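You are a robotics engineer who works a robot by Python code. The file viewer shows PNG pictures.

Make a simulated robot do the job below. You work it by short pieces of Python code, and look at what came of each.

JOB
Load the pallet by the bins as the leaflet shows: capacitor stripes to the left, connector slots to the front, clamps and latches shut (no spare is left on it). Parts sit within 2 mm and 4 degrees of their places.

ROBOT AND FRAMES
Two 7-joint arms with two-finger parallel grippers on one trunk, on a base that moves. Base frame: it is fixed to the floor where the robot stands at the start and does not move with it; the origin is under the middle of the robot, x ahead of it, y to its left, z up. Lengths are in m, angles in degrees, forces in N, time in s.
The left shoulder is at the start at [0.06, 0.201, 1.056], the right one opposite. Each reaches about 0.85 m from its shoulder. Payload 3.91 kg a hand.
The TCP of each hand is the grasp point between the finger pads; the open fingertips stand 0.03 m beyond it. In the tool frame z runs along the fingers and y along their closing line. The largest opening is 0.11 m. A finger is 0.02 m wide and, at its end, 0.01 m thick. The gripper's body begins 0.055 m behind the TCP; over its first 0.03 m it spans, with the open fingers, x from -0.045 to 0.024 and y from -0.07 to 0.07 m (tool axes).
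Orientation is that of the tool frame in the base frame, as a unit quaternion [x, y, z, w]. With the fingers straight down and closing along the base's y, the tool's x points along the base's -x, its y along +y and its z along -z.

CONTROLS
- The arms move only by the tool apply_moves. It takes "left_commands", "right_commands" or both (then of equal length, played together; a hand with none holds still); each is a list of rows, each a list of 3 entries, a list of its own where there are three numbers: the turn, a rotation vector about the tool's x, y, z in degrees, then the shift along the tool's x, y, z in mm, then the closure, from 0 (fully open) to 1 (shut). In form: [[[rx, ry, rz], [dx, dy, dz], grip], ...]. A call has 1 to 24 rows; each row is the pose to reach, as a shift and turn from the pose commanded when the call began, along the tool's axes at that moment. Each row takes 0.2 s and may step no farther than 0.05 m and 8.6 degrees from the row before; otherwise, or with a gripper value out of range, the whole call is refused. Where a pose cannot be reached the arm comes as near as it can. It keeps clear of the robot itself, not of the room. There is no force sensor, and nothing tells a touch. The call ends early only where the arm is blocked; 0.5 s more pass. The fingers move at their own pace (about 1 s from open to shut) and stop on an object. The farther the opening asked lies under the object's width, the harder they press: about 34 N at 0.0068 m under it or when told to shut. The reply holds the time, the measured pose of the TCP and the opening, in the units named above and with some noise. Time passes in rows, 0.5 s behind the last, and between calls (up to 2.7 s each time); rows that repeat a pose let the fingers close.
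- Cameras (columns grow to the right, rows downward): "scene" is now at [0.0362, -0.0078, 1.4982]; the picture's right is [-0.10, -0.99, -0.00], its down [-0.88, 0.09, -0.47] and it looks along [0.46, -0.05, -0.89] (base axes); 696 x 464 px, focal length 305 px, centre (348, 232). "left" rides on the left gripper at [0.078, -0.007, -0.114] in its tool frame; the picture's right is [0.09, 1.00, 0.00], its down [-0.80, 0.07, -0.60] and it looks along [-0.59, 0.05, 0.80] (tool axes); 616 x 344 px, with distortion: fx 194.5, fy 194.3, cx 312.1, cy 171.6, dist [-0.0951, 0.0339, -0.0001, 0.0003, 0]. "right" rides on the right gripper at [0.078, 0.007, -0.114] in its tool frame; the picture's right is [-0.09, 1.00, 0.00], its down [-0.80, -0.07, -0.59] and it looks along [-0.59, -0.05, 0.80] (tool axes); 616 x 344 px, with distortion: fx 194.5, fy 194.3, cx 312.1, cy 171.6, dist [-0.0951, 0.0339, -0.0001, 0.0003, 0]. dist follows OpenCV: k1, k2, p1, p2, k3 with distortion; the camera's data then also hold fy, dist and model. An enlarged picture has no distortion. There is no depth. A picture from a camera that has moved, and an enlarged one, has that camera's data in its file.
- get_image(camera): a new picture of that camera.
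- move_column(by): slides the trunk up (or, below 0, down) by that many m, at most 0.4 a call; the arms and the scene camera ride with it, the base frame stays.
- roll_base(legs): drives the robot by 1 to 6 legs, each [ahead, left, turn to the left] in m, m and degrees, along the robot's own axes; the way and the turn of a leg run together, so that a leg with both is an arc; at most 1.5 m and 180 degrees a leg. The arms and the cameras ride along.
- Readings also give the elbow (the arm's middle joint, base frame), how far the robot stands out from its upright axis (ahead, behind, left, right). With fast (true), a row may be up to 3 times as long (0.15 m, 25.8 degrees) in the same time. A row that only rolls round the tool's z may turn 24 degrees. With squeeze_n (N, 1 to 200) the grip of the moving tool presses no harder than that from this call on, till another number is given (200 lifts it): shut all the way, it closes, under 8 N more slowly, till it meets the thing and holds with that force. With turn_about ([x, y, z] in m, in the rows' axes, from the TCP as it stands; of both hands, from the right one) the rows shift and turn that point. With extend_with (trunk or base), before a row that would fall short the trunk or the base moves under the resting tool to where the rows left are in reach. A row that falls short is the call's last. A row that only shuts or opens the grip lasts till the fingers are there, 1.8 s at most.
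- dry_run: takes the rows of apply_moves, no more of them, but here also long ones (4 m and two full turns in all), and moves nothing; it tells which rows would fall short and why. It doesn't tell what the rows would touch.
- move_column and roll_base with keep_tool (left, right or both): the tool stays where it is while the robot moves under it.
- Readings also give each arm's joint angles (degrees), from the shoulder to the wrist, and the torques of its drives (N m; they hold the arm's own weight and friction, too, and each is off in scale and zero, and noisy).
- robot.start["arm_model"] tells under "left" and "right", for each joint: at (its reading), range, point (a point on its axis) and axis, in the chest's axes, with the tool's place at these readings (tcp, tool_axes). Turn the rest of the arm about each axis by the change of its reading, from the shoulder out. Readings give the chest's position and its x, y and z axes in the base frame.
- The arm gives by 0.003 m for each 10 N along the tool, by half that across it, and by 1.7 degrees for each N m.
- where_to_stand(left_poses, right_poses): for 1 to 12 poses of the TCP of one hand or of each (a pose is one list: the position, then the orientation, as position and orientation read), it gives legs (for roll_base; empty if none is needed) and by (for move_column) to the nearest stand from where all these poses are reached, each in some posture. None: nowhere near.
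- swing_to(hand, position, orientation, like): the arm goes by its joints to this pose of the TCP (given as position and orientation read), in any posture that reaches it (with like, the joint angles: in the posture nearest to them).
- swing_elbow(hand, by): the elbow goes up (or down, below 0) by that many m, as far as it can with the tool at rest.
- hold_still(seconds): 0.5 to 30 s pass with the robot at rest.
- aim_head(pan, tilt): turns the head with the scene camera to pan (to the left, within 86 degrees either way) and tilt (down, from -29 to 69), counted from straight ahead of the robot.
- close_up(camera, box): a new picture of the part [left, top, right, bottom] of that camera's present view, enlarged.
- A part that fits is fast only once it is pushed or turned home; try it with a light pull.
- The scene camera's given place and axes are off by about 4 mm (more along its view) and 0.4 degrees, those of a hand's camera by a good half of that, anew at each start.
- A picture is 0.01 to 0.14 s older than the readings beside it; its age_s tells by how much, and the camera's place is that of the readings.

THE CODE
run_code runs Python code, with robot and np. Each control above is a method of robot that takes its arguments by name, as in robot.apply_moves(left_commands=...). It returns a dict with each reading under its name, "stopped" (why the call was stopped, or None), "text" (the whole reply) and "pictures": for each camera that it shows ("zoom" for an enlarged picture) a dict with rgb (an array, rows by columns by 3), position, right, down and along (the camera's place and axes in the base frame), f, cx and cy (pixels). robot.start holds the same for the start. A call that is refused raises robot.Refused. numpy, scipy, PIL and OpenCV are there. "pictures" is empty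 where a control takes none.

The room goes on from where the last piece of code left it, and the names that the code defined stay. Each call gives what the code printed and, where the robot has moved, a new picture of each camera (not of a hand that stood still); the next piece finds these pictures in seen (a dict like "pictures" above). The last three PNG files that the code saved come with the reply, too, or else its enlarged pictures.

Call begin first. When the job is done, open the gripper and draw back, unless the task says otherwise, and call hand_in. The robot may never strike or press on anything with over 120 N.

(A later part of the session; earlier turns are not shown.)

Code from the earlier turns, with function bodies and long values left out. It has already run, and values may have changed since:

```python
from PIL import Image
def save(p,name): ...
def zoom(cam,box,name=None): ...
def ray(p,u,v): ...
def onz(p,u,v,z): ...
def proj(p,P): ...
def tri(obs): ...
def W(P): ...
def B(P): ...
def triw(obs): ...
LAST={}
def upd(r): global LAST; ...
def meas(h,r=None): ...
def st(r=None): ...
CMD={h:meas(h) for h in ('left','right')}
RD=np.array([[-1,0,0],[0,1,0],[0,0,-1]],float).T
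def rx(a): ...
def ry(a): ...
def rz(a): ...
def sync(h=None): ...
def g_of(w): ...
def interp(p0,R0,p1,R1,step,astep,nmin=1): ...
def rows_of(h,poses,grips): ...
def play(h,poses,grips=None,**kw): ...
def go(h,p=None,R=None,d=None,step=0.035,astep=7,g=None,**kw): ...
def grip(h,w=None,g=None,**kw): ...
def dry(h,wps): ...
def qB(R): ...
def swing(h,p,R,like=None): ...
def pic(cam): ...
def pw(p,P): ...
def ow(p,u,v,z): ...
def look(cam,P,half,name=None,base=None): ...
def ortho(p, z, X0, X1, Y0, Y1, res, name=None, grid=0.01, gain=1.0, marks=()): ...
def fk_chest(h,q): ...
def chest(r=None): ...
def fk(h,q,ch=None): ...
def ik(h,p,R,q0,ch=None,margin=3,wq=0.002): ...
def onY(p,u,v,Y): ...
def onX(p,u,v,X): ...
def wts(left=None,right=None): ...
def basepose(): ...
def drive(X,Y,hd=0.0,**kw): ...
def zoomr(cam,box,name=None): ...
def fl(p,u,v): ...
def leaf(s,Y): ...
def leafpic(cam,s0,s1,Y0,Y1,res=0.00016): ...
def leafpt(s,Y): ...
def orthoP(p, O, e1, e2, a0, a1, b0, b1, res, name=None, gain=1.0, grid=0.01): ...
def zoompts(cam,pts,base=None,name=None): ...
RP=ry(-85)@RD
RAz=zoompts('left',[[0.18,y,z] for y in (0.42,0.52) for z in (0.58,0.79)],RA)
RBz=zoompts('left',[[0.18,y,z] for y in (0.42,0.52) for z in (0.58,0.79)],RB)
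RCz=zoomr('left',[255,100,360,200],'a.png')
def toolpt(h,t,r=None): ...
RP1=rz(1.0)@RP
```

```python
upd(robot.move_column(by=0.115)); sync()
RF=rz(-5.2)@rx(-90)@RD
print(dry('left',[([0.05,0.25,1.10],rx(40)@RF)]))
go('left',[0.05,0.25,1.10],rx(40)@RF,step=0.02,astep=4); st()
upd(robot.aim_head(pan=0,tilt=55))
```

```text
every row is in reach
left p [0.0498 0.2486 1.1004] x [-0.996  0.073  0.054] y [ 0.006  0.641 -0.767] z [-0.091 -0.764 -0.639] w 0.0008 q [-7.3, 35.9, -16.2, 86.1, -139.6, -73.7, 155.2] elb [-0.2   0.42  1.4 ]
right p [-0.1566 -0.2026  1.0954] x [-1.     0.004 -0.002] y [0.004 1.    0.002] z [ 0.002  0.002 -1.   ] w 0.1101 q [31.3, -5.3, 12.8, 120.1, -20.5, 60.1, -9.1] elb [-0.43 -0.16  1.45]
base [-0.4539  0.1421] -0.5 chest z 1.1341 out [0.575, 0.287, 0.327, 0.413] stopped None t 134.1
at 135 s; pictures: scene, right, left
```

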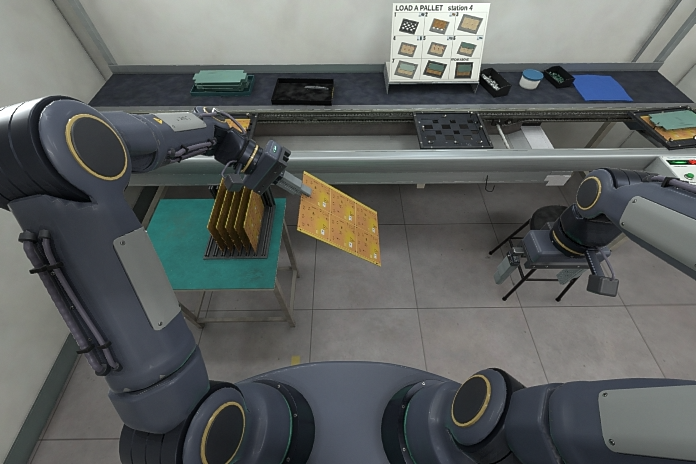

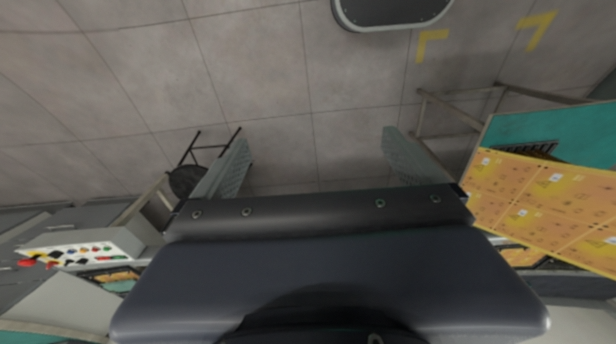

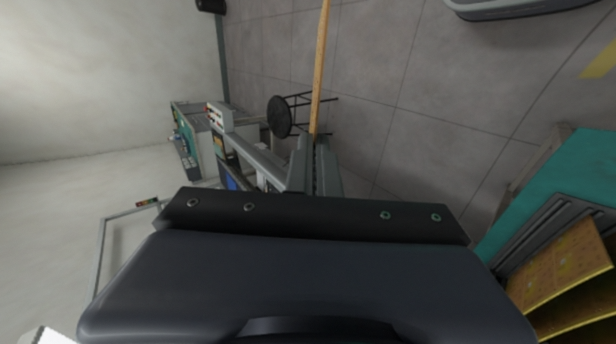

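```python
drive(0.22,-0.27); st()
upd(robot.aim_head(pan=-3,tilt=58))
print(dry('left',[([0.745,-0.24,0.96],rx(35)@RF),([0.745,-0.235,0.89],rx(35)@RF),([0.745,-0.20,0.83],rx(40)@RF),([0.745,-0.17,0.80],rx(45)@RF)]))
q=LAST['left_joint angles']
for p,t in [([0.745,-0.235,0.89],35),([0.745,-0.17,0.80],45)]:
    print(ik('left',np.array(p),rx(t)@RF,q))
```

```text
base [ 0.2237 -0.2774 -0.4   ] None
left p [ 0.7304 -0.1745  1.1023] x [-0.995  0.073  0.063] y [-0.001  0.642 -0.767] z [-0.097 -0.763 -0.639] w 0.0008 q [-7.3, 36.1, -16.2, 85.9, -139.6, -74.0, 155.5] elb [ 0.48 -0.01  1.4 ]
right p [ 0.5265 -0.625   1.094 ] x [-1.     0.004  0.   ] y [0.004 1.    0.002] z [-0.     0.002 -1.   ] w 0.1101 q [31.3, -5.2, 12.8, 120.1, -20.5, 60.1, -9.1] elb [ 0.26 -0.58  1.46]
base [ 0.2237 -0.2774] -0.4 chest z 1.1344 out [0.576, 0.287, 0.326, 0.414] stopped None t 140.0
every row is in reach
(array([   1.7578,   64.983 ,   -7.8527,   81.548 , -128.4624,  -57.1336,  134.9252]), np.float64(3.0644870034955266e-06), np.float64(0.0015691808669423604))
(array([   6.6682,   72.8431,  -11.8388,   75.2994, -134.801 ,  -53.1528,  133.5123]), np.float64(3.5689121385592772e-06), np.float64(0.001408339621502781))
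at 141 s; pictures: scene, right, left
```

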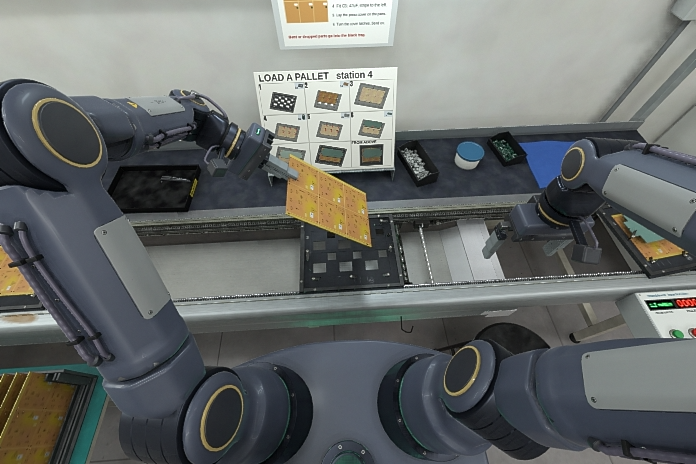

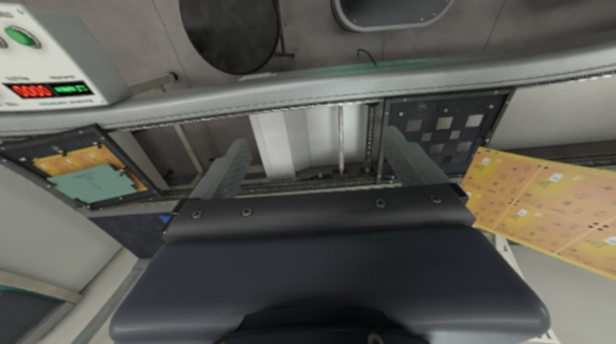

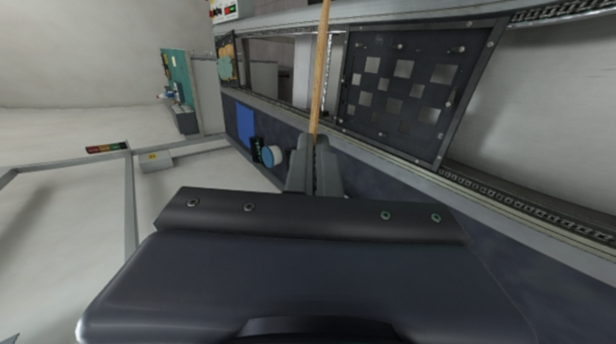

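```python
go('left',[0.745,-0.08,1.08],rx(35)@RF,step=0.02,astep=4)
go('right',[0.70,-0.50,1.0],RD)
go('right',[0.71,-0.42,0.89],RD); st()
U1=look('right',[0.716,-0.42,0.7585],0.10)
ortho(U1,0.7585,0.60,0.83,-0.47,-0.37,0.0003,'a.png',grid=0.02,gain=1.5)
go('right',[0.715,-0.46,0.89],rz(90)@RD); st()
U2=zoompts('right',[[x,y,0.7585] for x in (0.6,0.83) for y in (-0.47,-0.37)])
ortho(U2,0.7585,0.60,0.83,-0.47,-0.37,0.0003,'b.png',grid=0.02,gain=1.5)
Image.fromarray(np.hstack([np.array(Image.open('a.png')),np.array(Image.open('b.png'))])).save('a.png'); save(U2,'b.png')
```

```text
left p [ 0.7456 -0.0769  1.0792] x [-0.996  0.071  0.046] y [ 0.003  0.572 -0.82 ] z [-0.085 -0.817 -0.57 ] w 0.0008 q [5.4, 40.6, -18.1, 77.7, -137.8, -85.4, 145.4] elb [0.51 0.03 1.37]
right p [ 0.7091 -0.4196  0.8889] x [-1.     0.006  0.002] y [0.006 1.    0.002] z [-0.002  0.002 -1.   ] w 0.1101 q [1.8, 52.3, 11.4, 97.4, -45.5, 42.5, 42.5] elb [ 0.55 -0.56  1.32]
base [ 0.2236 -0.2773] -0.4 chest z 1.1336 out [0.59, 0.287, 0.434, 0.35] stopped None t 145.6
left p [ 0.7456 -0.0773  1.0792] x [-0.996  0.071  0.046] y [ 0.003  0.572 -0.82 ] z [-0.085 -0.817 -0.57 ] w 0.0008 q [5.5, 40.6, -18.1, 77.7, -137.8, -85.4, 145.4] elb [0.51 0.03 1.37]
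right p [ 0.7135 -0.4594  0.892 ] x [ 0.004 -1.     0.001] y [-1.    -0.004  0.006] z [-0.006 -0.001 -1.   ] w 0.1101 q [18.2, 53.7, 27.7, 97.0, -59.4, 51.3, -45.1] elb [ 0.54 -0.63  1.29]
base [ 0.2235 -0.2773] -0.4 chest z 1.1339 out [0.59, 0.287, 0.433, 0.428] stopped None t 148.5
at 148 s; pictures: scene, right, left, a.png, b.png
```

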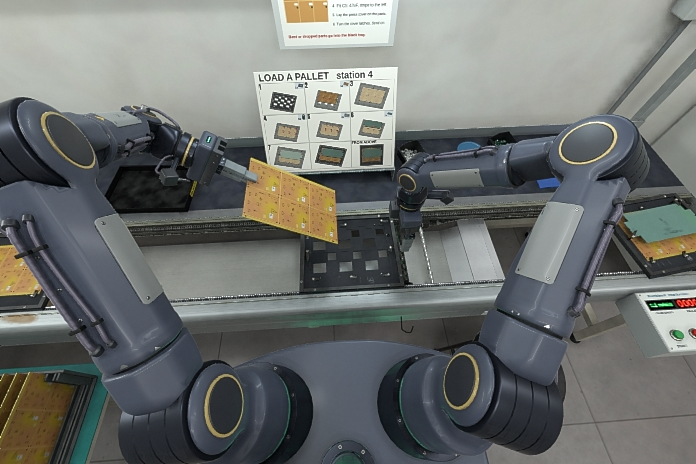

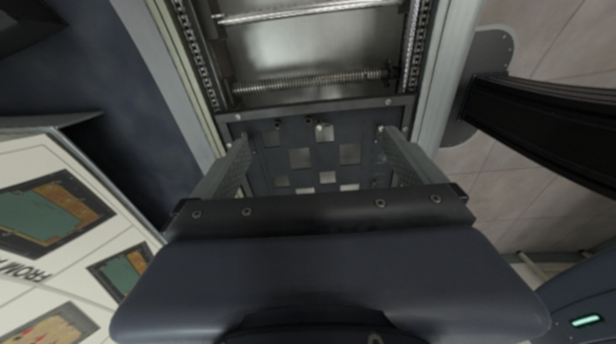

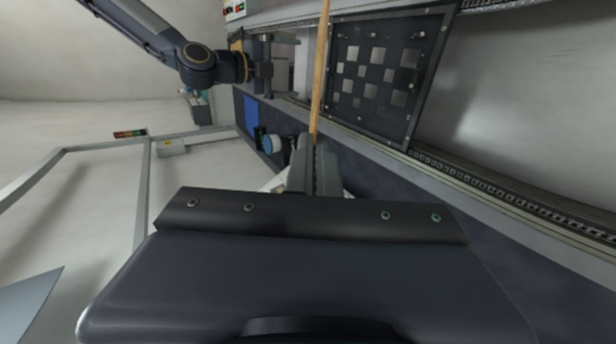

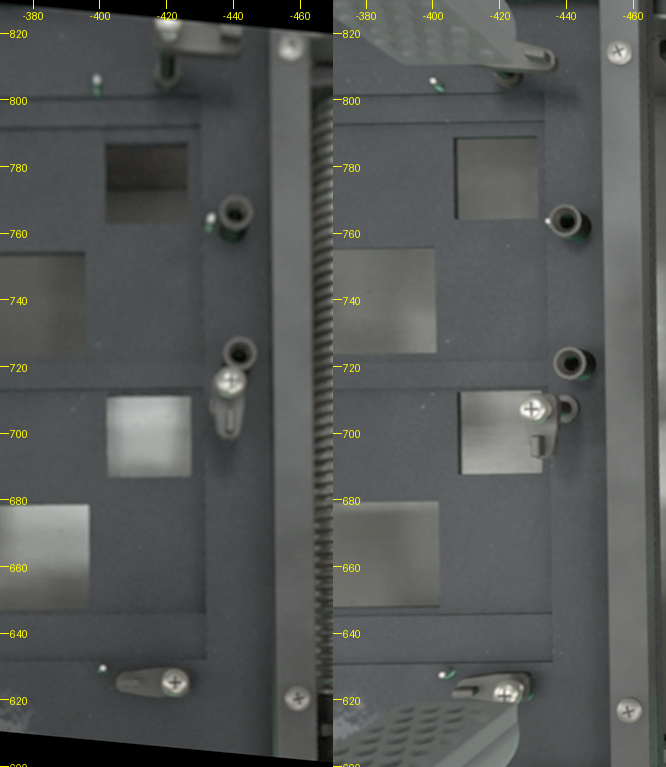

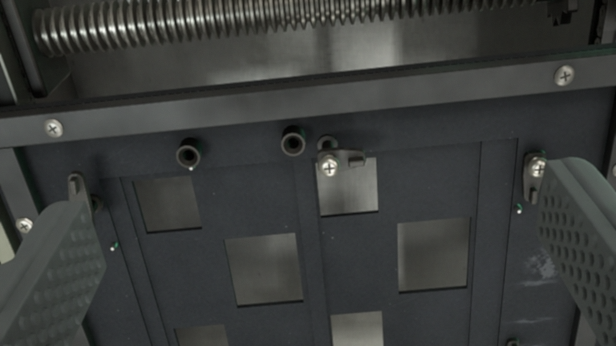

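```python
go('right',[0.715,-0.47,0.91],rz(90)@RD)
YAWP=0.6
def panel_pose(th,edge):   # edge = middle of the panel's right edge
    Rp=rz(YAWP)@rx(th)
    return np.array(edge)+Rp@np.array([0.0285,0.243,0]), Rp@RF
p,R=panel_pose(18,[0.7165,-0.425,0.80]); print(p,dry('left',[(p,R)]))
go('left',p+[0,0.03,0.06],R,step=0.02,astep=4)
p,R=panel_pose(18,[0.7165,-0.425,0.778])
go('left',p,R,step=0.012); st()
V1=zoompts('right',[[x,y,0.7585] for x in (0.6,0.83) for y in (-0.47,-0.36)],name='a.png')
V2=zoom('scene',[290,205,410,295],'b.png')
```

```text
[ 0.7426 -0.1936  0.8751] every row is in reach
left p [ 0.7422 -0.1897  0.8515] x [-0.997  0.076  0.024] y [ 0.001  0.303 -0.953] z [-0.08  -0.95  -0.302] w 0.0008 q [14.2, 75.5, -7.3, 72.2, -122.6, -73.7, 121.9] elb [0.61 0.02 1.19]
right p [ 0.7141 -0.4701  0.9098] x [ 0.003 -1.     0.004] y [-1.    -0.003  0.005] z [-0.005 -0.004 -1.   ] w 0.1101 q [20.1, 51.2, 30.0, 97.5, -58.3, 53.4, -46.8] elb [ 0.53 -0.64  1.3 ]
base [ 0.2235 -0.2773] -0.4 chest z 1.1343 out [0.585, 0.287, 0.369, 0.438] stopped None t 153.3
at 153 s; pictures: scene, right, left, a.png, b.png
```

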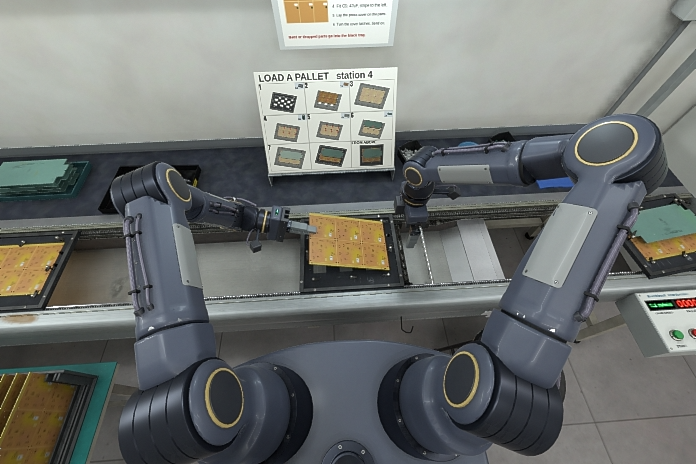

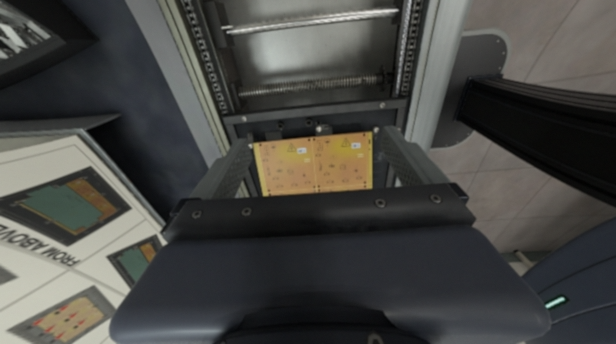

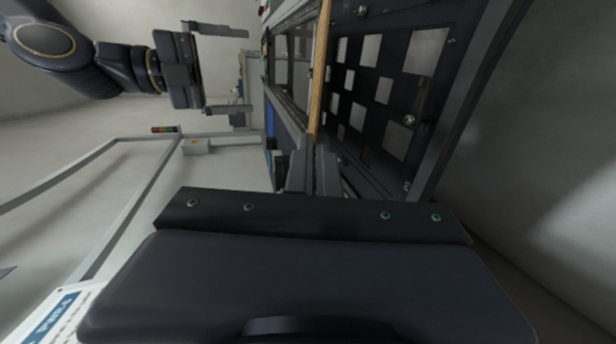

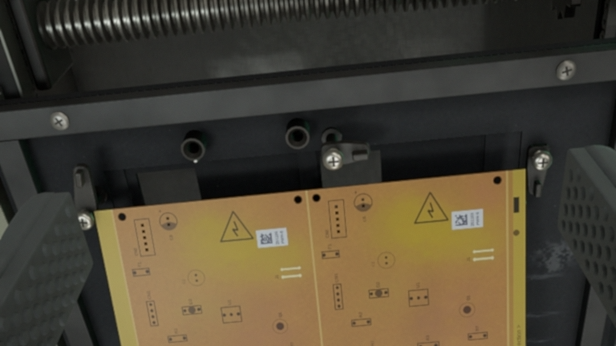

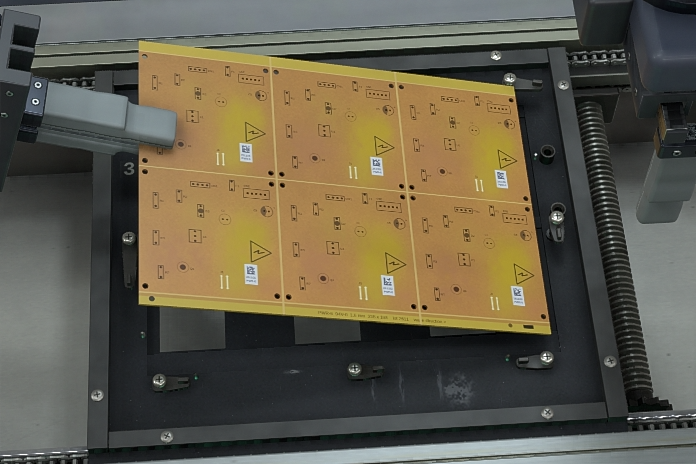

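```python
for n,a,b in [('panel RR',(94,210),(513,86)),('panel FR',(526,169),(550,334)),('screw R',(59,121),(562.5,85)),('screw F',(567,70),(610,361)),('clamp',(541,159),(547,358)),('latch',(332,159),(557,216)),('bush',(193,147),(547,151))]:
    print(n,triw([(V1,*a),(V2,*b)]))
for z in (0.757,0.7585,0.760): print(z,ow(V1,520,132,z),ow(U2,518,139,z),ow(U2,108,177,z))
V3=zoom('left',[290,20,380,130],'a.png')
```

```text
panel RR (array([ 0.8015, -0.4241,  0.7757]), [0.001, 0.001])
panel FR (array([ 0.6326, -0.4254,  0.7752]), [0.0004, 0.0004])
screw R (array([ 0.8088, -0.4571,  0.7637]), [0.0015, 0.0015])
screw F (array([ 0.6184, -0.4588,  0.7653]), [0.0005, 0.0005])
clamp (array([ 0.6234, -0.4237,  0.7634]), [0.0002, 0.0002])
latch (array([ 0.7062, -0.4383,  0.7787]), [0.0004, 0.0004])
bush (array([ 0.7605, -0.4414,  0.763 ]), [0.0005, 0.0005])
0.757 [ 0.6308 -0.4332  0.757 ] [ 0.631  -0.4345  0.757 ] [ 0.799  -0.4329  0.757 ]
0.7585 [ 0.6313 -0.4339  0.7585] [ 0.6315 -0.4351  0.7585] [ 0.7985 -0.4335  0.7585]
0.76 [ 0.6317 -0.4345  0.76  ] [ 0.632  -0.4357  0.76  ] [ 0.7979 -0.4341  0.76  ]
at 153 s; pictures: a.png
```

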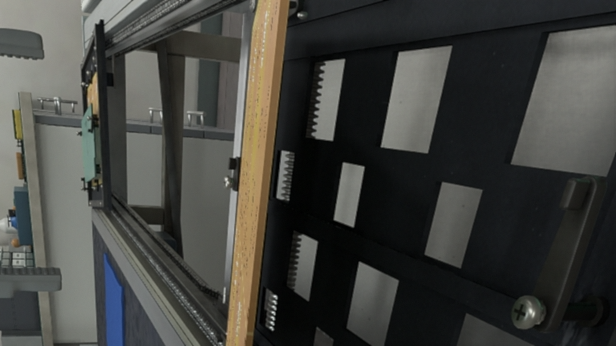

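```python
p,R=panel_pose(14,[0.715,-0.4295,0.7635])
go('left',p,R,step=0.005,astep=2); st()
V1=zoompts('right',[[x,y,0.7585] for x in (0.6,0.83) for y in (-0.47,-0.36)],name='a.png')
V2=zoom('scene',[290,205,410,295],'b.png')
```

```text
left p [ 0.7431 -0.1906  0.823 ] x [-0.997  0.077  0.011] y [ 0.006  0.215 -0.977] z [-0.078 -0.974 -0.215] w 0.0012 q [17.7, 82.4, -5.1, 65.5, -122.8, -77.4, 120.4] elb [0.61 0.03 1.14]
right p [ 0.7142 -0.4699  0.9098] x [ 0.003 -1.     0.004] y [-1.    -0.003  0.005] z [-0.005 -0.004 -1.   ] w 0.1101 q [20.1, 51.1, 30.1, 97.5, -58.1, 53.6, -46.9] elb [ 0.53 -0.64  1.3 ]
base [ 0.2235 -0.2773] -0.4 chest z 1.1349 out [0.585, 0.287, 0.379, 0.438] stopped None t 155.1
at 155 s; pictures: scene, left, a.png, b.png
```

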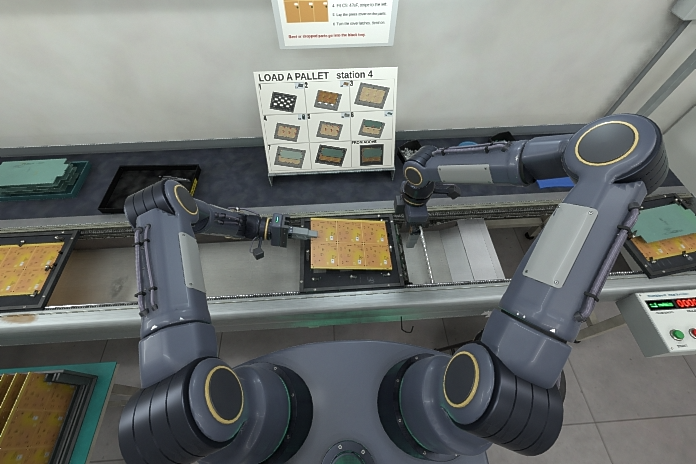

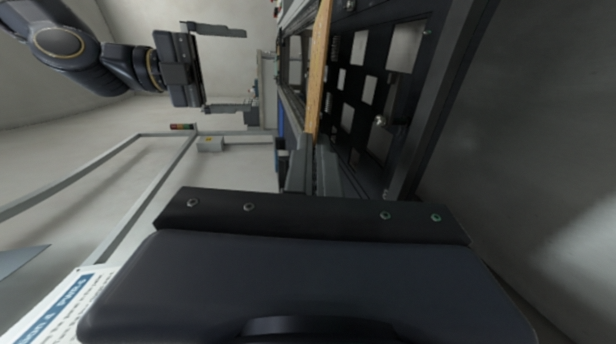

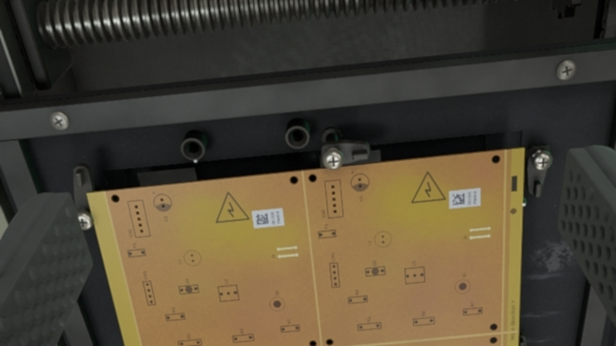

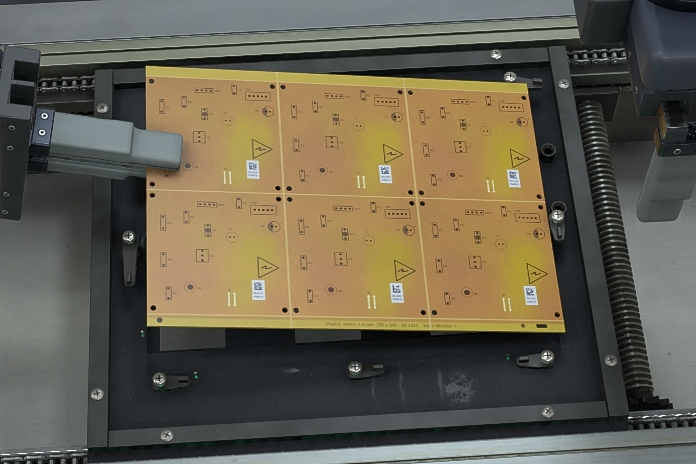

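```python
for n,a,b in [('panel RR',(87,192),(528,84)),('panel FR',(524,148),(565,332)),('screw R',(59,121),(563.5,84)),('screw F',(567,70),(611,360))]:
    print(n,triw([(V1,*a),(V2,*b)]))
look('right',[0.70,-0.435,0.775],0.03,'a.png')
p,R=panel_pose(18,[0.715,-0.422,0.782])
go('left',p,R,step=0.005,astep=2); st()
look('right',[0.70,-0.435,0.775],0.03,'b.png')
V2=zoom('scene',[350,205,410,295],'c.png')
```

```text
panel RR (array([ 0.8011, -0.4329,  0.7769]), [0.0015, 0.0015])
panel FR (array([ 0.6335, -0.4338,  0.7736]), [0.0, 0.0])
screw R (array([ 0.8084, -0.4574,  0.7642]), [0.0017, 0.0017])
screw F (array([ 0.6184, -0.459 ,  0.7653]), [0.0003, 0.0003])
left p [ 0.7417 -0.1879  0.8558] x [-0.997  0.075  0.024] y [ 0.001  0.31  -0.951] z [-0.079 -0.948 -0.309] w 0.0009 q [14.1, 74.4, -7.2, 73.2, -122.9, -73.3, 122.2] elb [0.6  0.02 1.19]
right p [ 0.7142 -0.4701  0.9098] x [ 0.003 -1.     0.004] y [-1.    -0.003  0.005] z [-0.005 -0.004 -1.   ] w 0.1101 q [20.1, 51.1, 30.1, 97.5, -58.1, 53.6, -46.8] elb [ 0.53 -0.64  1.3 ]
base [ 0.2235 -0.2773] -0.4 chest z 1.1349 out [0.584, 0.287, 0.37, 0.439] stopped None t 156.9
at 157 s; pictures: scene, left, a.png, b.png, c.png
```

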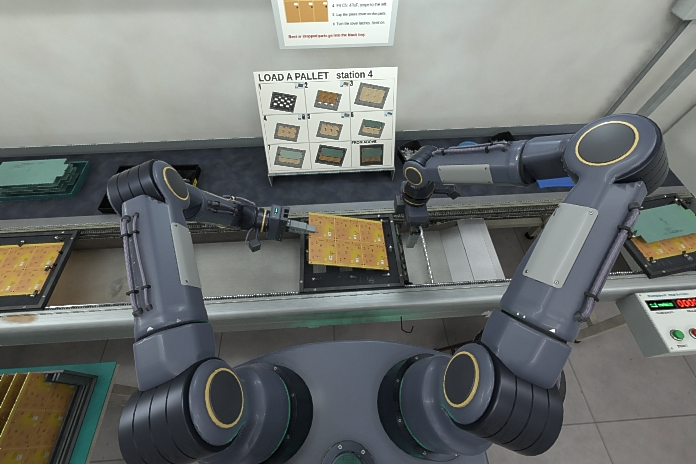

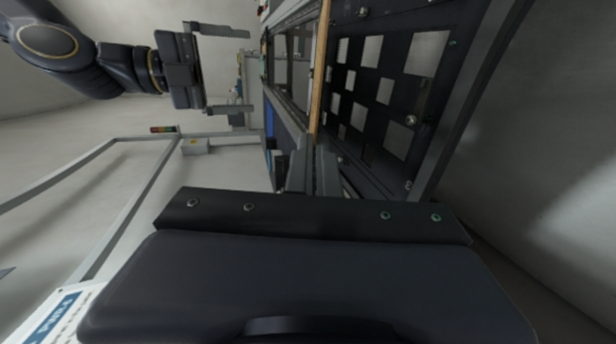

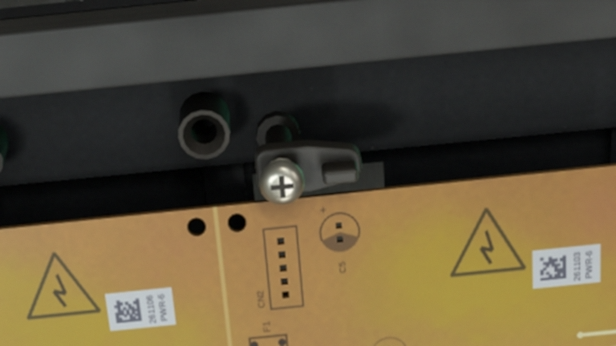

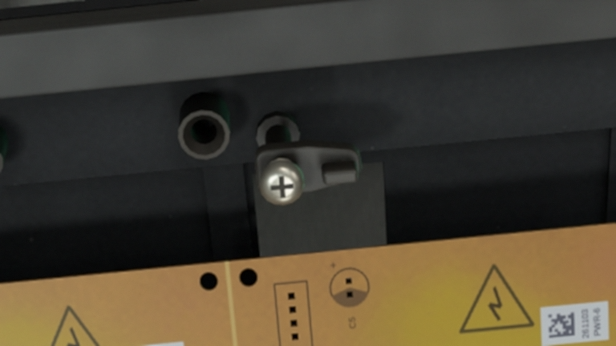

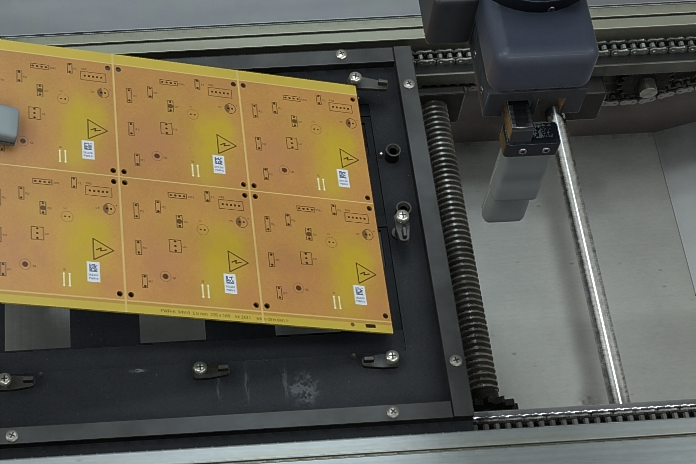

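```python
p,R=panel_pose(15,[0.7145,-0.400,0.784]); go('left',p,R,step=0.008,astep=2)
p,R=panel_pose(15,[0.7145,-0.400,0.768]); go('left',p,R,step=0.004); st()
V1=zoompts('right',[[x,y,0.7585] for x in (0.6,0.83) for y in (-0.47,-0.36)],name='a.png')
V2=zoom('scene',[290,205,410,295],'b.png')
```

```text
left p [ 0.7413 -0.1627  0.8301] x [-0.997  0.077  0.019] y [ 0.001  0.257 -0.966] z [-0.08  -0.963 -0.257] w 0.0009 q [18.7, 79.1, -6.8, 67.0, -124.6, -78.1, 121.1] elb [0.6  0.04 1.16]
right p [ 0.7143 -0.4699  0.9098] x [ 0.003 -1.     0.004] y [-1.    -0.003  0.005] z [-0.005 -0.004 -1.   ] w 0.1101 q [20.1, 50.9, 30.2, 97.6, -58.0, 53.7, -46.9] elb [ 0.53 -0.64  1.3 ]
base [ 0.2235 -0.2773] -0.4 chest z 1.1326 out [0.584, 0.287, 0.389, 0.438] stopped None t 159.2
at 159 s; pictures: scene, left, a.png, b.png
```

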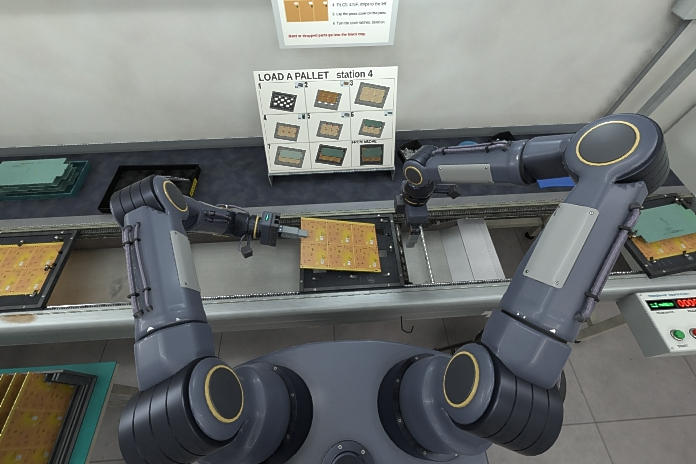

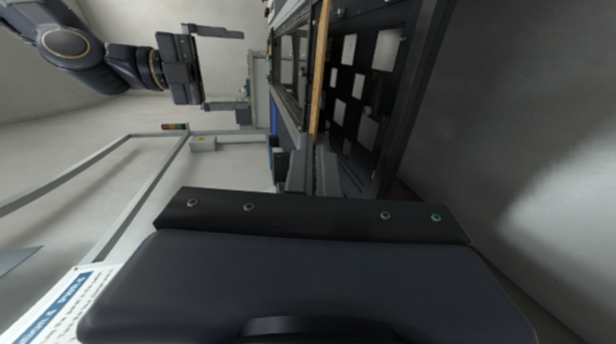

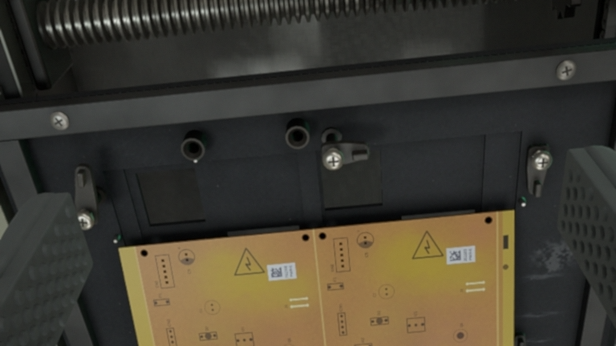

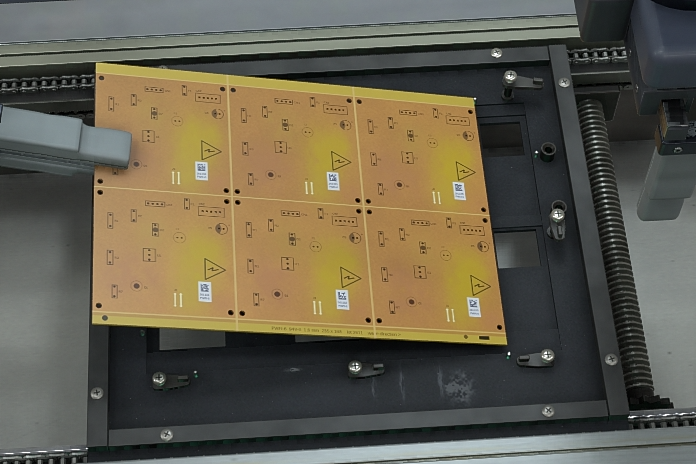

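```python
for n,a,b in [('panel RR',(118,248),(474,98)),('panel FR',(514,210),(507,344)),('pin F',(523,203),(509,354)),('pin R',(115,241),(475,98)),('screw R',(59,121),(564,83)),('screw F',(567,70),(611.5,360)),('recess FR',(520,132),(553,345))]:
    print(n,triw([(V1,*a),(V2,*b)]))
A1=look('right',[0.80,-0.415,0.76],0.025,'a.png')
A2=look('right',[0.63,-0.415,0.76],0.025,'b.png')
```

```text
panel RR (array([ 0.7999, -0.4002,  0.7649]), [0.0015, 0.0015])
panel FR (array([ 0.6322, -0.4017,  0.7635]), [0.0001, 0.0001])
pin F (array([ 0.6276, -0.4026,  0.7598]), [0.0001, 0.0001])
pin R (array([ 0.802 , -0.4014,  0.7611]), [0.0012, 0.0012])
screw R (array([ 0.8083, -0.4575,  0.7643]), [0.0017, 0.0017])
screw F (array([ 0.6182, -0.459 ,  0.7649]), [0.0002, 0.0002])
recess FR (array([ 0.6319, -0.4307,  0.7556]), [0.0024, 0.0024])
at 159 s; pictures: a.png, b.png
```

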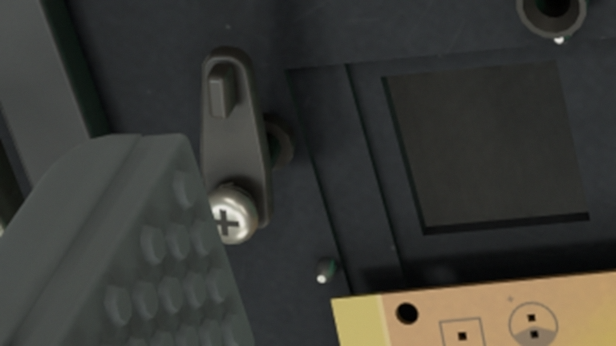

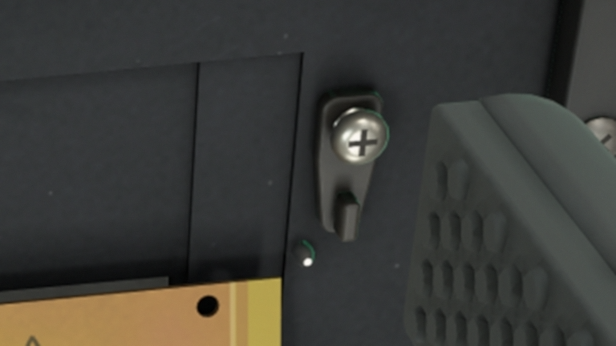

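```python
p,R=panel_pose(15,[0.7133,-0.429,0.767]); go('left',p,R,step=0.004); st()
p,R=panel_pose(15,[0.7133,-0.429,0.7595]); go('left',p,R,step=0.002); st()
A1=look('right',[0.80,-0.425,0.757],0.025,'a.png')
A2=look('right',[0.63,-0.425,0.757],0.025,'b.png')
V2=zoom('scene',[350,205,410,295],'c.png')
```

```text
left p [ 0.7404 -0.1927  0.8282] x [-0.997  0.077  0.019] y [ 0.001  0.257 -0.966] z [-0.08  -0.963 -0.257] w 0.0009 q [16.3, 79.9, -5.9, 68.8, -122.8, -75.0, 120.4] elb [0.61 0.03 1.16]
right p [ 0.7142 -0.4701  0.9097] x [ 0.003 -1.     0.004] y [-1.    -0.003  0.005] z [-0.005 -0.004 -1.   ] w 0.1101 q [20.1, 50.9, 30.2, 97.5, -58.0, 53.7, -46.9] elb [ 0.53 -0.64  1.3 ]
base [ 0.2235 -0.2773] -0.4 chest z 1.1326 out [0.582, 0.287, 0.375, 0.439] stopped None t 161.3
left p [ 0.7413 -0.1933  0.8206] x [-0.997  0.077  0.021] y [-0.001  0.254 -0.967] z [-0.08  -0.964 -0.253] w 0.0009 q [16.6, 81.1, -6.0, 67.4, -122.7, -75.5, 120.4] elb [0.61 0.03 1.15]
right p [ 0.7142 -0.47    0.9097] x [ 0.003 -1.     0.004] y [-1.    -0.003  0.005] z [-0.005 -0.004 -1.   ] w 0.1101 q [20.1, 50.9, 30.2, 97.5, -58.0, 53.7, -46.9] elb [ 0.53 -0.64  1.3 ]
base [ 0.2235 -0.2773] -0.4 chest z 1.1326 out [0.583, 0.287, 0.374, 0.439] stopped None t 162.4
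at 162 s; pictures: scene, left, a.png, b.png, c.png
```

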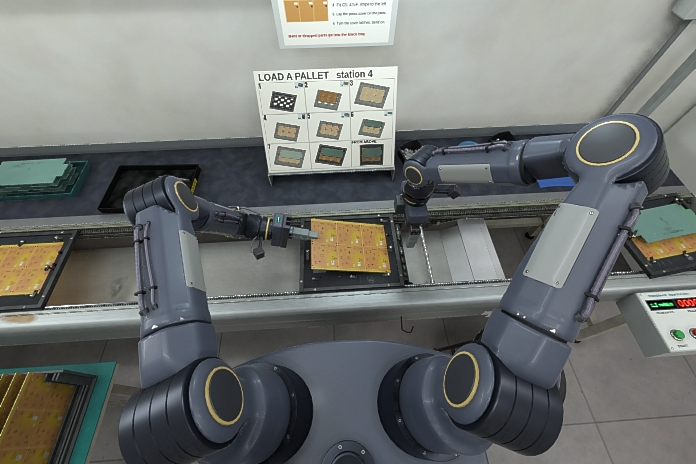

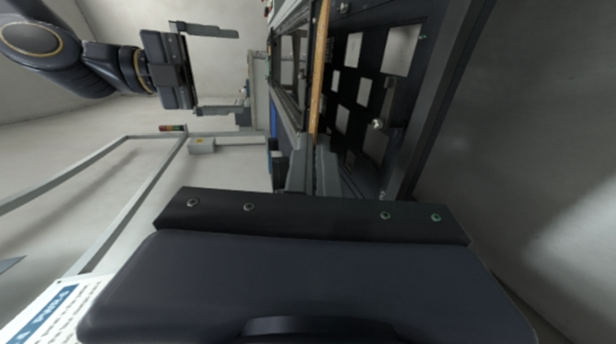

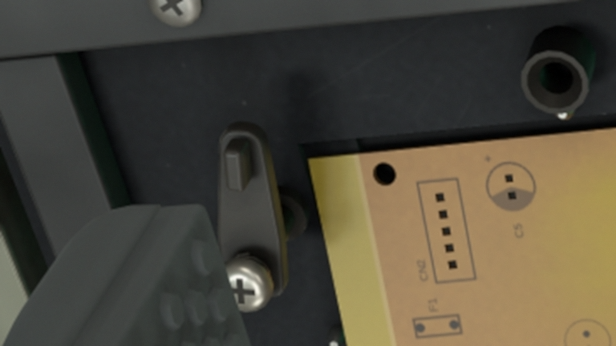

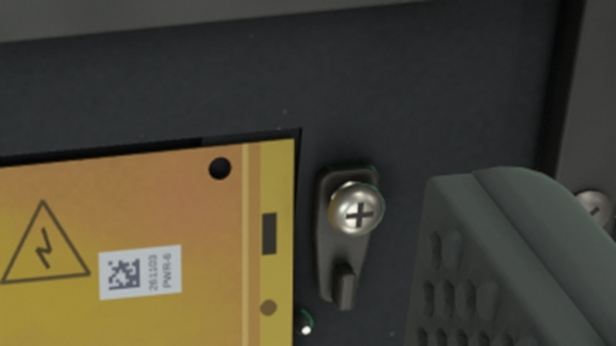

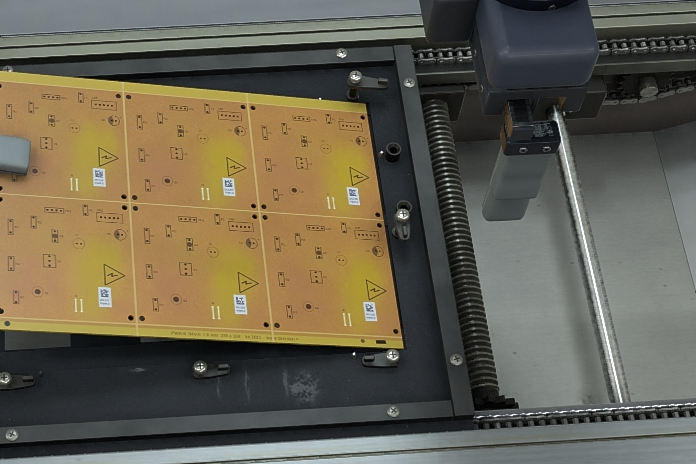

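```python
p,R=panel_pose(14,[0.7133,-0.4298,0.759]); go('left',p,R,step=0.002,astep=1)
p0,R0=CMD['left']
poses=[];gs=[]
for w in np.linspace(0.006,0.06,10):
    poses.append((p0-R0[:,1]*(w-0.0016)/2,R0)); gs.append(g_of(w))
play('left',poses,gs); st()
A1=look('right',[0.80,-0.425,0.757],0.025,'a.png')
V2=zoom('scene',[260,205,400,295],'b.png')
```

```text
left p [ 0.7399 -0.1986  0.8445] x [-0.997  0.078  0.023] y [-0.003  0.244 -0.97 ] z [-0.081 -0.967 -0.243] w 0.0601 q [15.3, 77.9, -5.7, 71.0, -121.7, -75.2, 120.7] elb [0.61 0.03 1.17]
right p [ 0.7142 -0.47    0.9097] x [ 0.003 -1.     0.004] y [-1.    -0.003  0.005] z [-0.005 -0.004 -1.   ] w 0.1101 q [20.1, 50.9, 30.2, 97.5, -58.0, 53.7, -46.9] elb [ 0.53 -0.64  1.3 ]
base [ 0.2235 -0.2773] -0.4 chest z 1.1326 out [0.582, 0.287, 0.373, 0.439] stopped None t 165.6
at 166 s; pictures: scene, left, a.png, b.png
```

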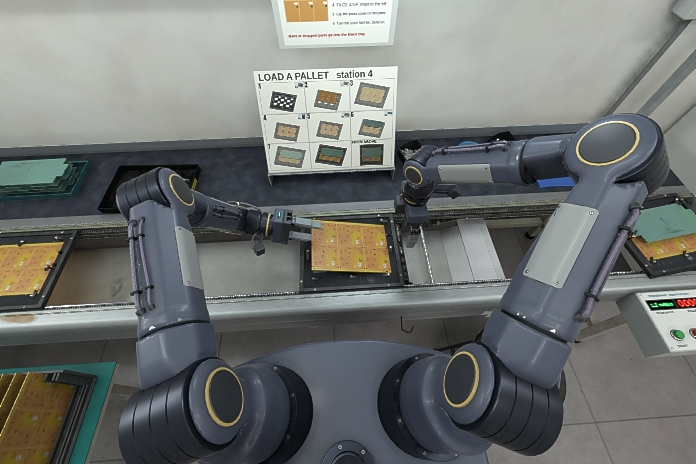

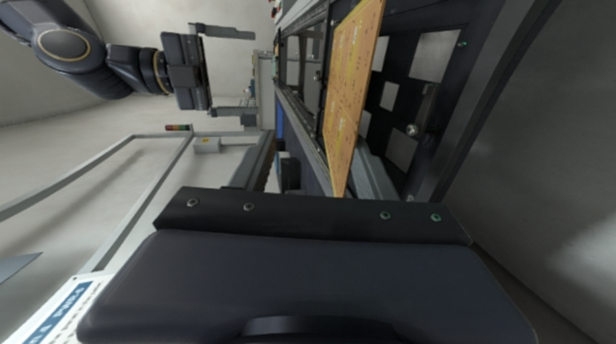

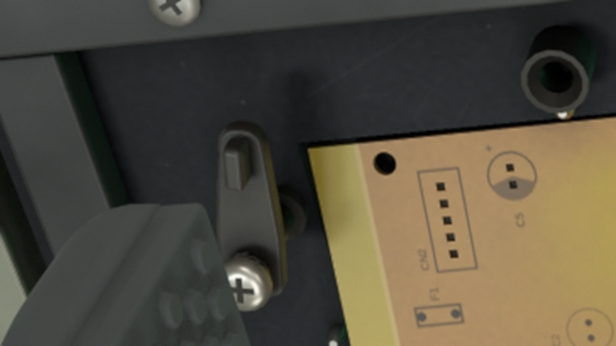

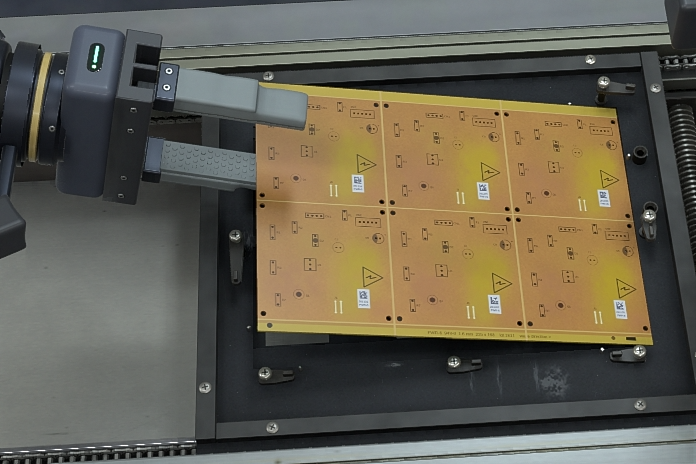

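```python
tc=np.array([0,0.030,0.007])
p0,R0=CMD['left']; C0=p0+R0@tc; E0=C0-rz(YAWP)@np.array([0,0.236*np.cos(np.radians(14)),0.236*np.sin(np.radians(14))]); print(C0,E0)
def ladder(th,phi):
    C=E0+rz(YAWP)@np.array([0,0.236*np.cos(np.radians(th)),0.236*np.sin(np.radians(th))]); R=rz(YAWP)@rx(phi)@RF
    return C-R@tc,R
poses=[ladder(14-4*s,14+41*s) for s in np.linspace(0,1,17)[1:]]
print(dry('left',poses[::4]+poses[-1:]))
play('left',poses); st()
print('tip',[toolpt('left',[x,y,0.03]) for x in (-0.01,0.01) for y in (0.03,0.037)])
V2=zoom('scene',[260,205,400,295],'b.png')
zoom('left',[270,60,440,210],'a.png')
```

```text
[ 0.7388 -0.2003  0.8153] [ 0.7412 -0.4293  0.7582]
every row is in reach
left p [ 0.7412 -0.2164  0.8215] x [-0.996  0.04   0.075] y [-0.01   0.819 -0.573] z [-0.084 -0.572 -0.816] w 0.0602 q [-9.7, 70.4, -21.5, 81.9, -128.2, -47.4, 139.3] elb [ 0.6  -0.09  1.26]
right p [ 0.7144 -0.4706  0.9091] x [ 0.003 -1.     0.004] y [-1.    -0.003  0.005] z [-0.005 -0.004 -1.   ] w 0.1101 q [20.1, 51.2, 30.0, 97.5, -58.2, 53.5, -46.8] elb [ 0.53 -0.64  1.3 ]
base [ 0.2235 -0.2773] -0.4 chest z 1.1352 out [0.589, 0.287, 0.287, 0.439] stopped None t 169.1
tip [array([ 0.7483, -0.2094,  0.7791]), array([ 0.7483, -0.2037,  0.7751]), array([ 0.7284, -0.2086,  0.7806]), array([ 0.7283, -0.2029,  0.7766])]
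at 169 s; pictures: scene, left, b.png, a.png
```

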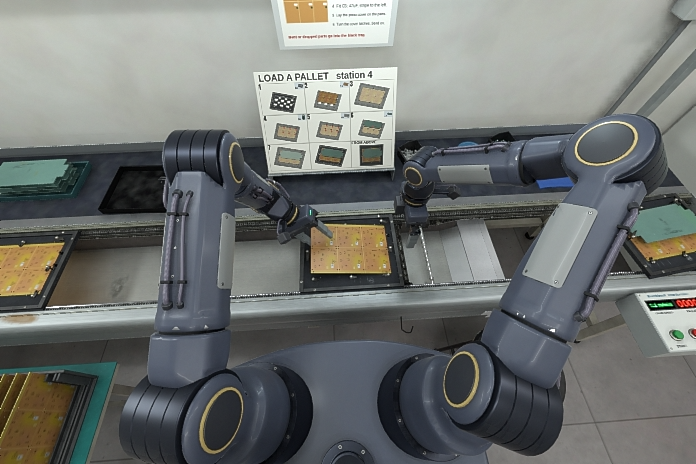

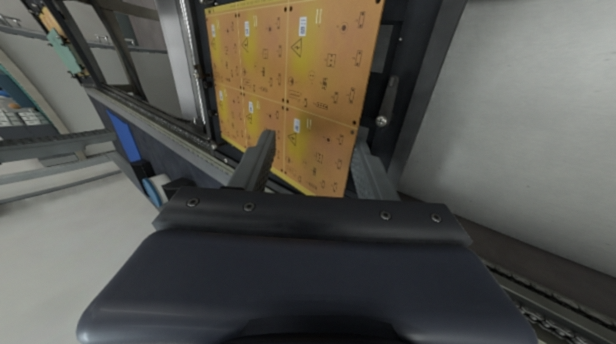

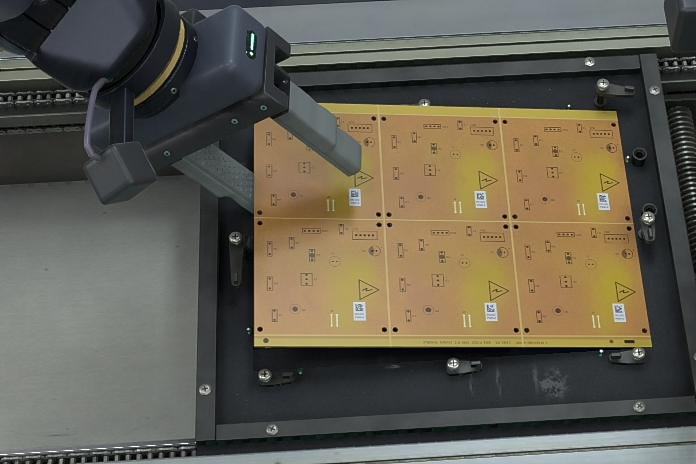

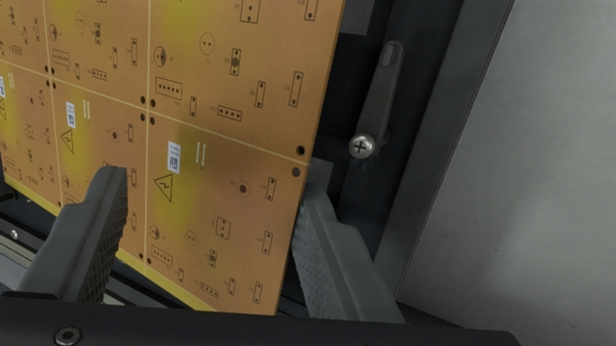

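```python
play('left',[ladder(th,57) for th in np.linspace(10,6.7,7)[1:]])
print('tip',[toolpt('left',[x,y,0.03]) for x in (-0.01,0.01) for y in (0.03,0.037)])
go('left',d=[0,0.008,0],step=0.001); st()
V2=zoom('scene',[260,205,400,295],'b.png')
zoom('left',[270,60,440,210],'a.png')
```

```text
tip [array([ 0.7473, -0.206 ,  0.7646]), array([ 0.7472, -0.2001,  0.7607]), array([ 0.7274, -0.2052,  0.766 ]), array([ 0.7273, -0.1993,  0.7622])]
left p [ 0.7409 -0.2077  0.8079] x [-0.997  0.041  0.073] y [-0.006  0.836 -0.548] z [-0.083 -0.547 -0.833] w 0.0595 q [-8.8, 71.5, -21.3, 81.2, -129.7, -45.9, 139.8] elb [ 0.6  -0.09  1.25]
right p [ 0.7144 -0.4706  0.9091] x [ 0.003 -1.     0.004] y [-1.    -0.003  0.005] z [-0.005 -0.004 -1.   ] w 0.1101 q [20.1, 51.1, 30.1, 97.5, -58.1, 53.6, -46.8] elb [ 0.53 -0.64  1.3 ]
base [ 0.2235 -0.2773] -0.4 chest z 1.135 out [0.589, 0.287, 0.287, 0.439] stopped None t 172.5
at 173 s; pictures: scene, left, b.png, a.png
```

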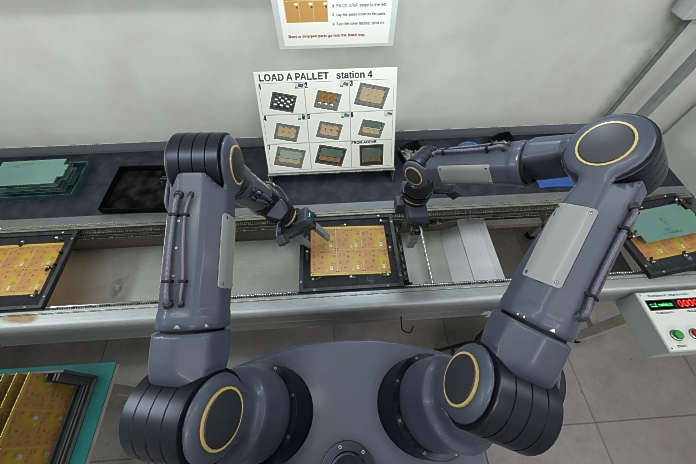

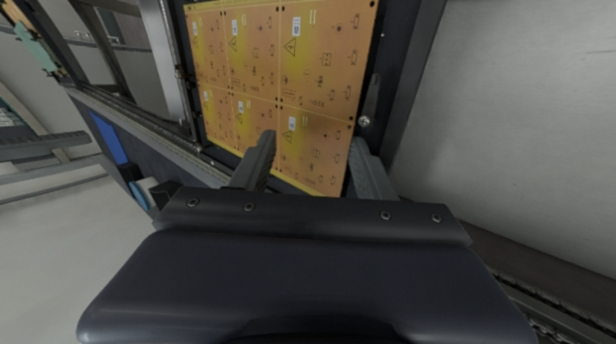

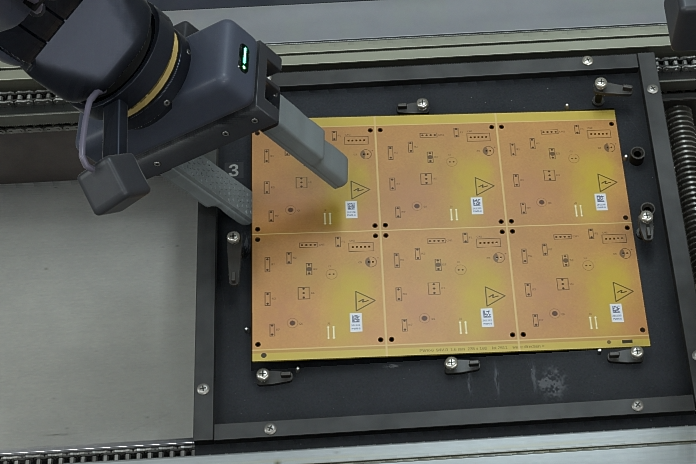

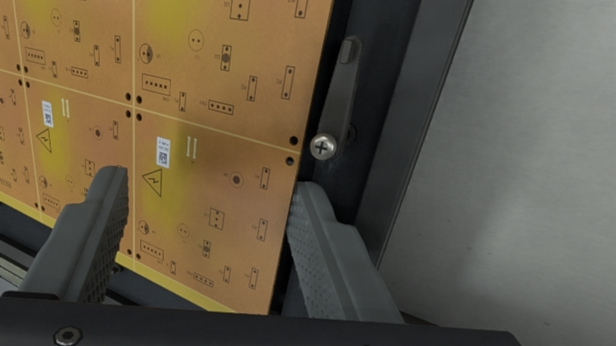

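```python
go('left',d=[0,0.009,0.0005],step=0.001); st()
V2=zoom('scene',[260,205,400,295],'b.png')
zoom('left',[270,60,440,210],'a.png')
A1=look('right',[0.80,-0.425,0.757],0.025,'c.png')
```

```text
left p [ 0.7409 -0.1986  0.808 ] x [-0.996  0.042  0.073] y [-0.004  0.837 -0.547] z [-0.084 -0.545 -0.834] w 0.0594 q [-8.0, 71.1, -21.8, 81.3, -129.9, -46.5, 139.0] elb [ 0.6  -0.08  1.25]
right p [ 0.7144 -0.4707  0.9092] x [ 0.003 -1.     0.004] y [-1.    -0.003  0.005] z [-0.005 -0.004 -1.   ] w 0.1101 q [20.1, 51.1, 30.1, 97.5, -58.1, 53.6, -46.8] elb [ 0.53 -0.64  1.3 ]
base [ 0.2235 -0.2773] -0.4 chest z 1.135 out [0.588, 0.287, 0.287, 0.439] stopped None t 174.9
at 175 s; pictures: scene, left, b.png, a.png, c.png
```

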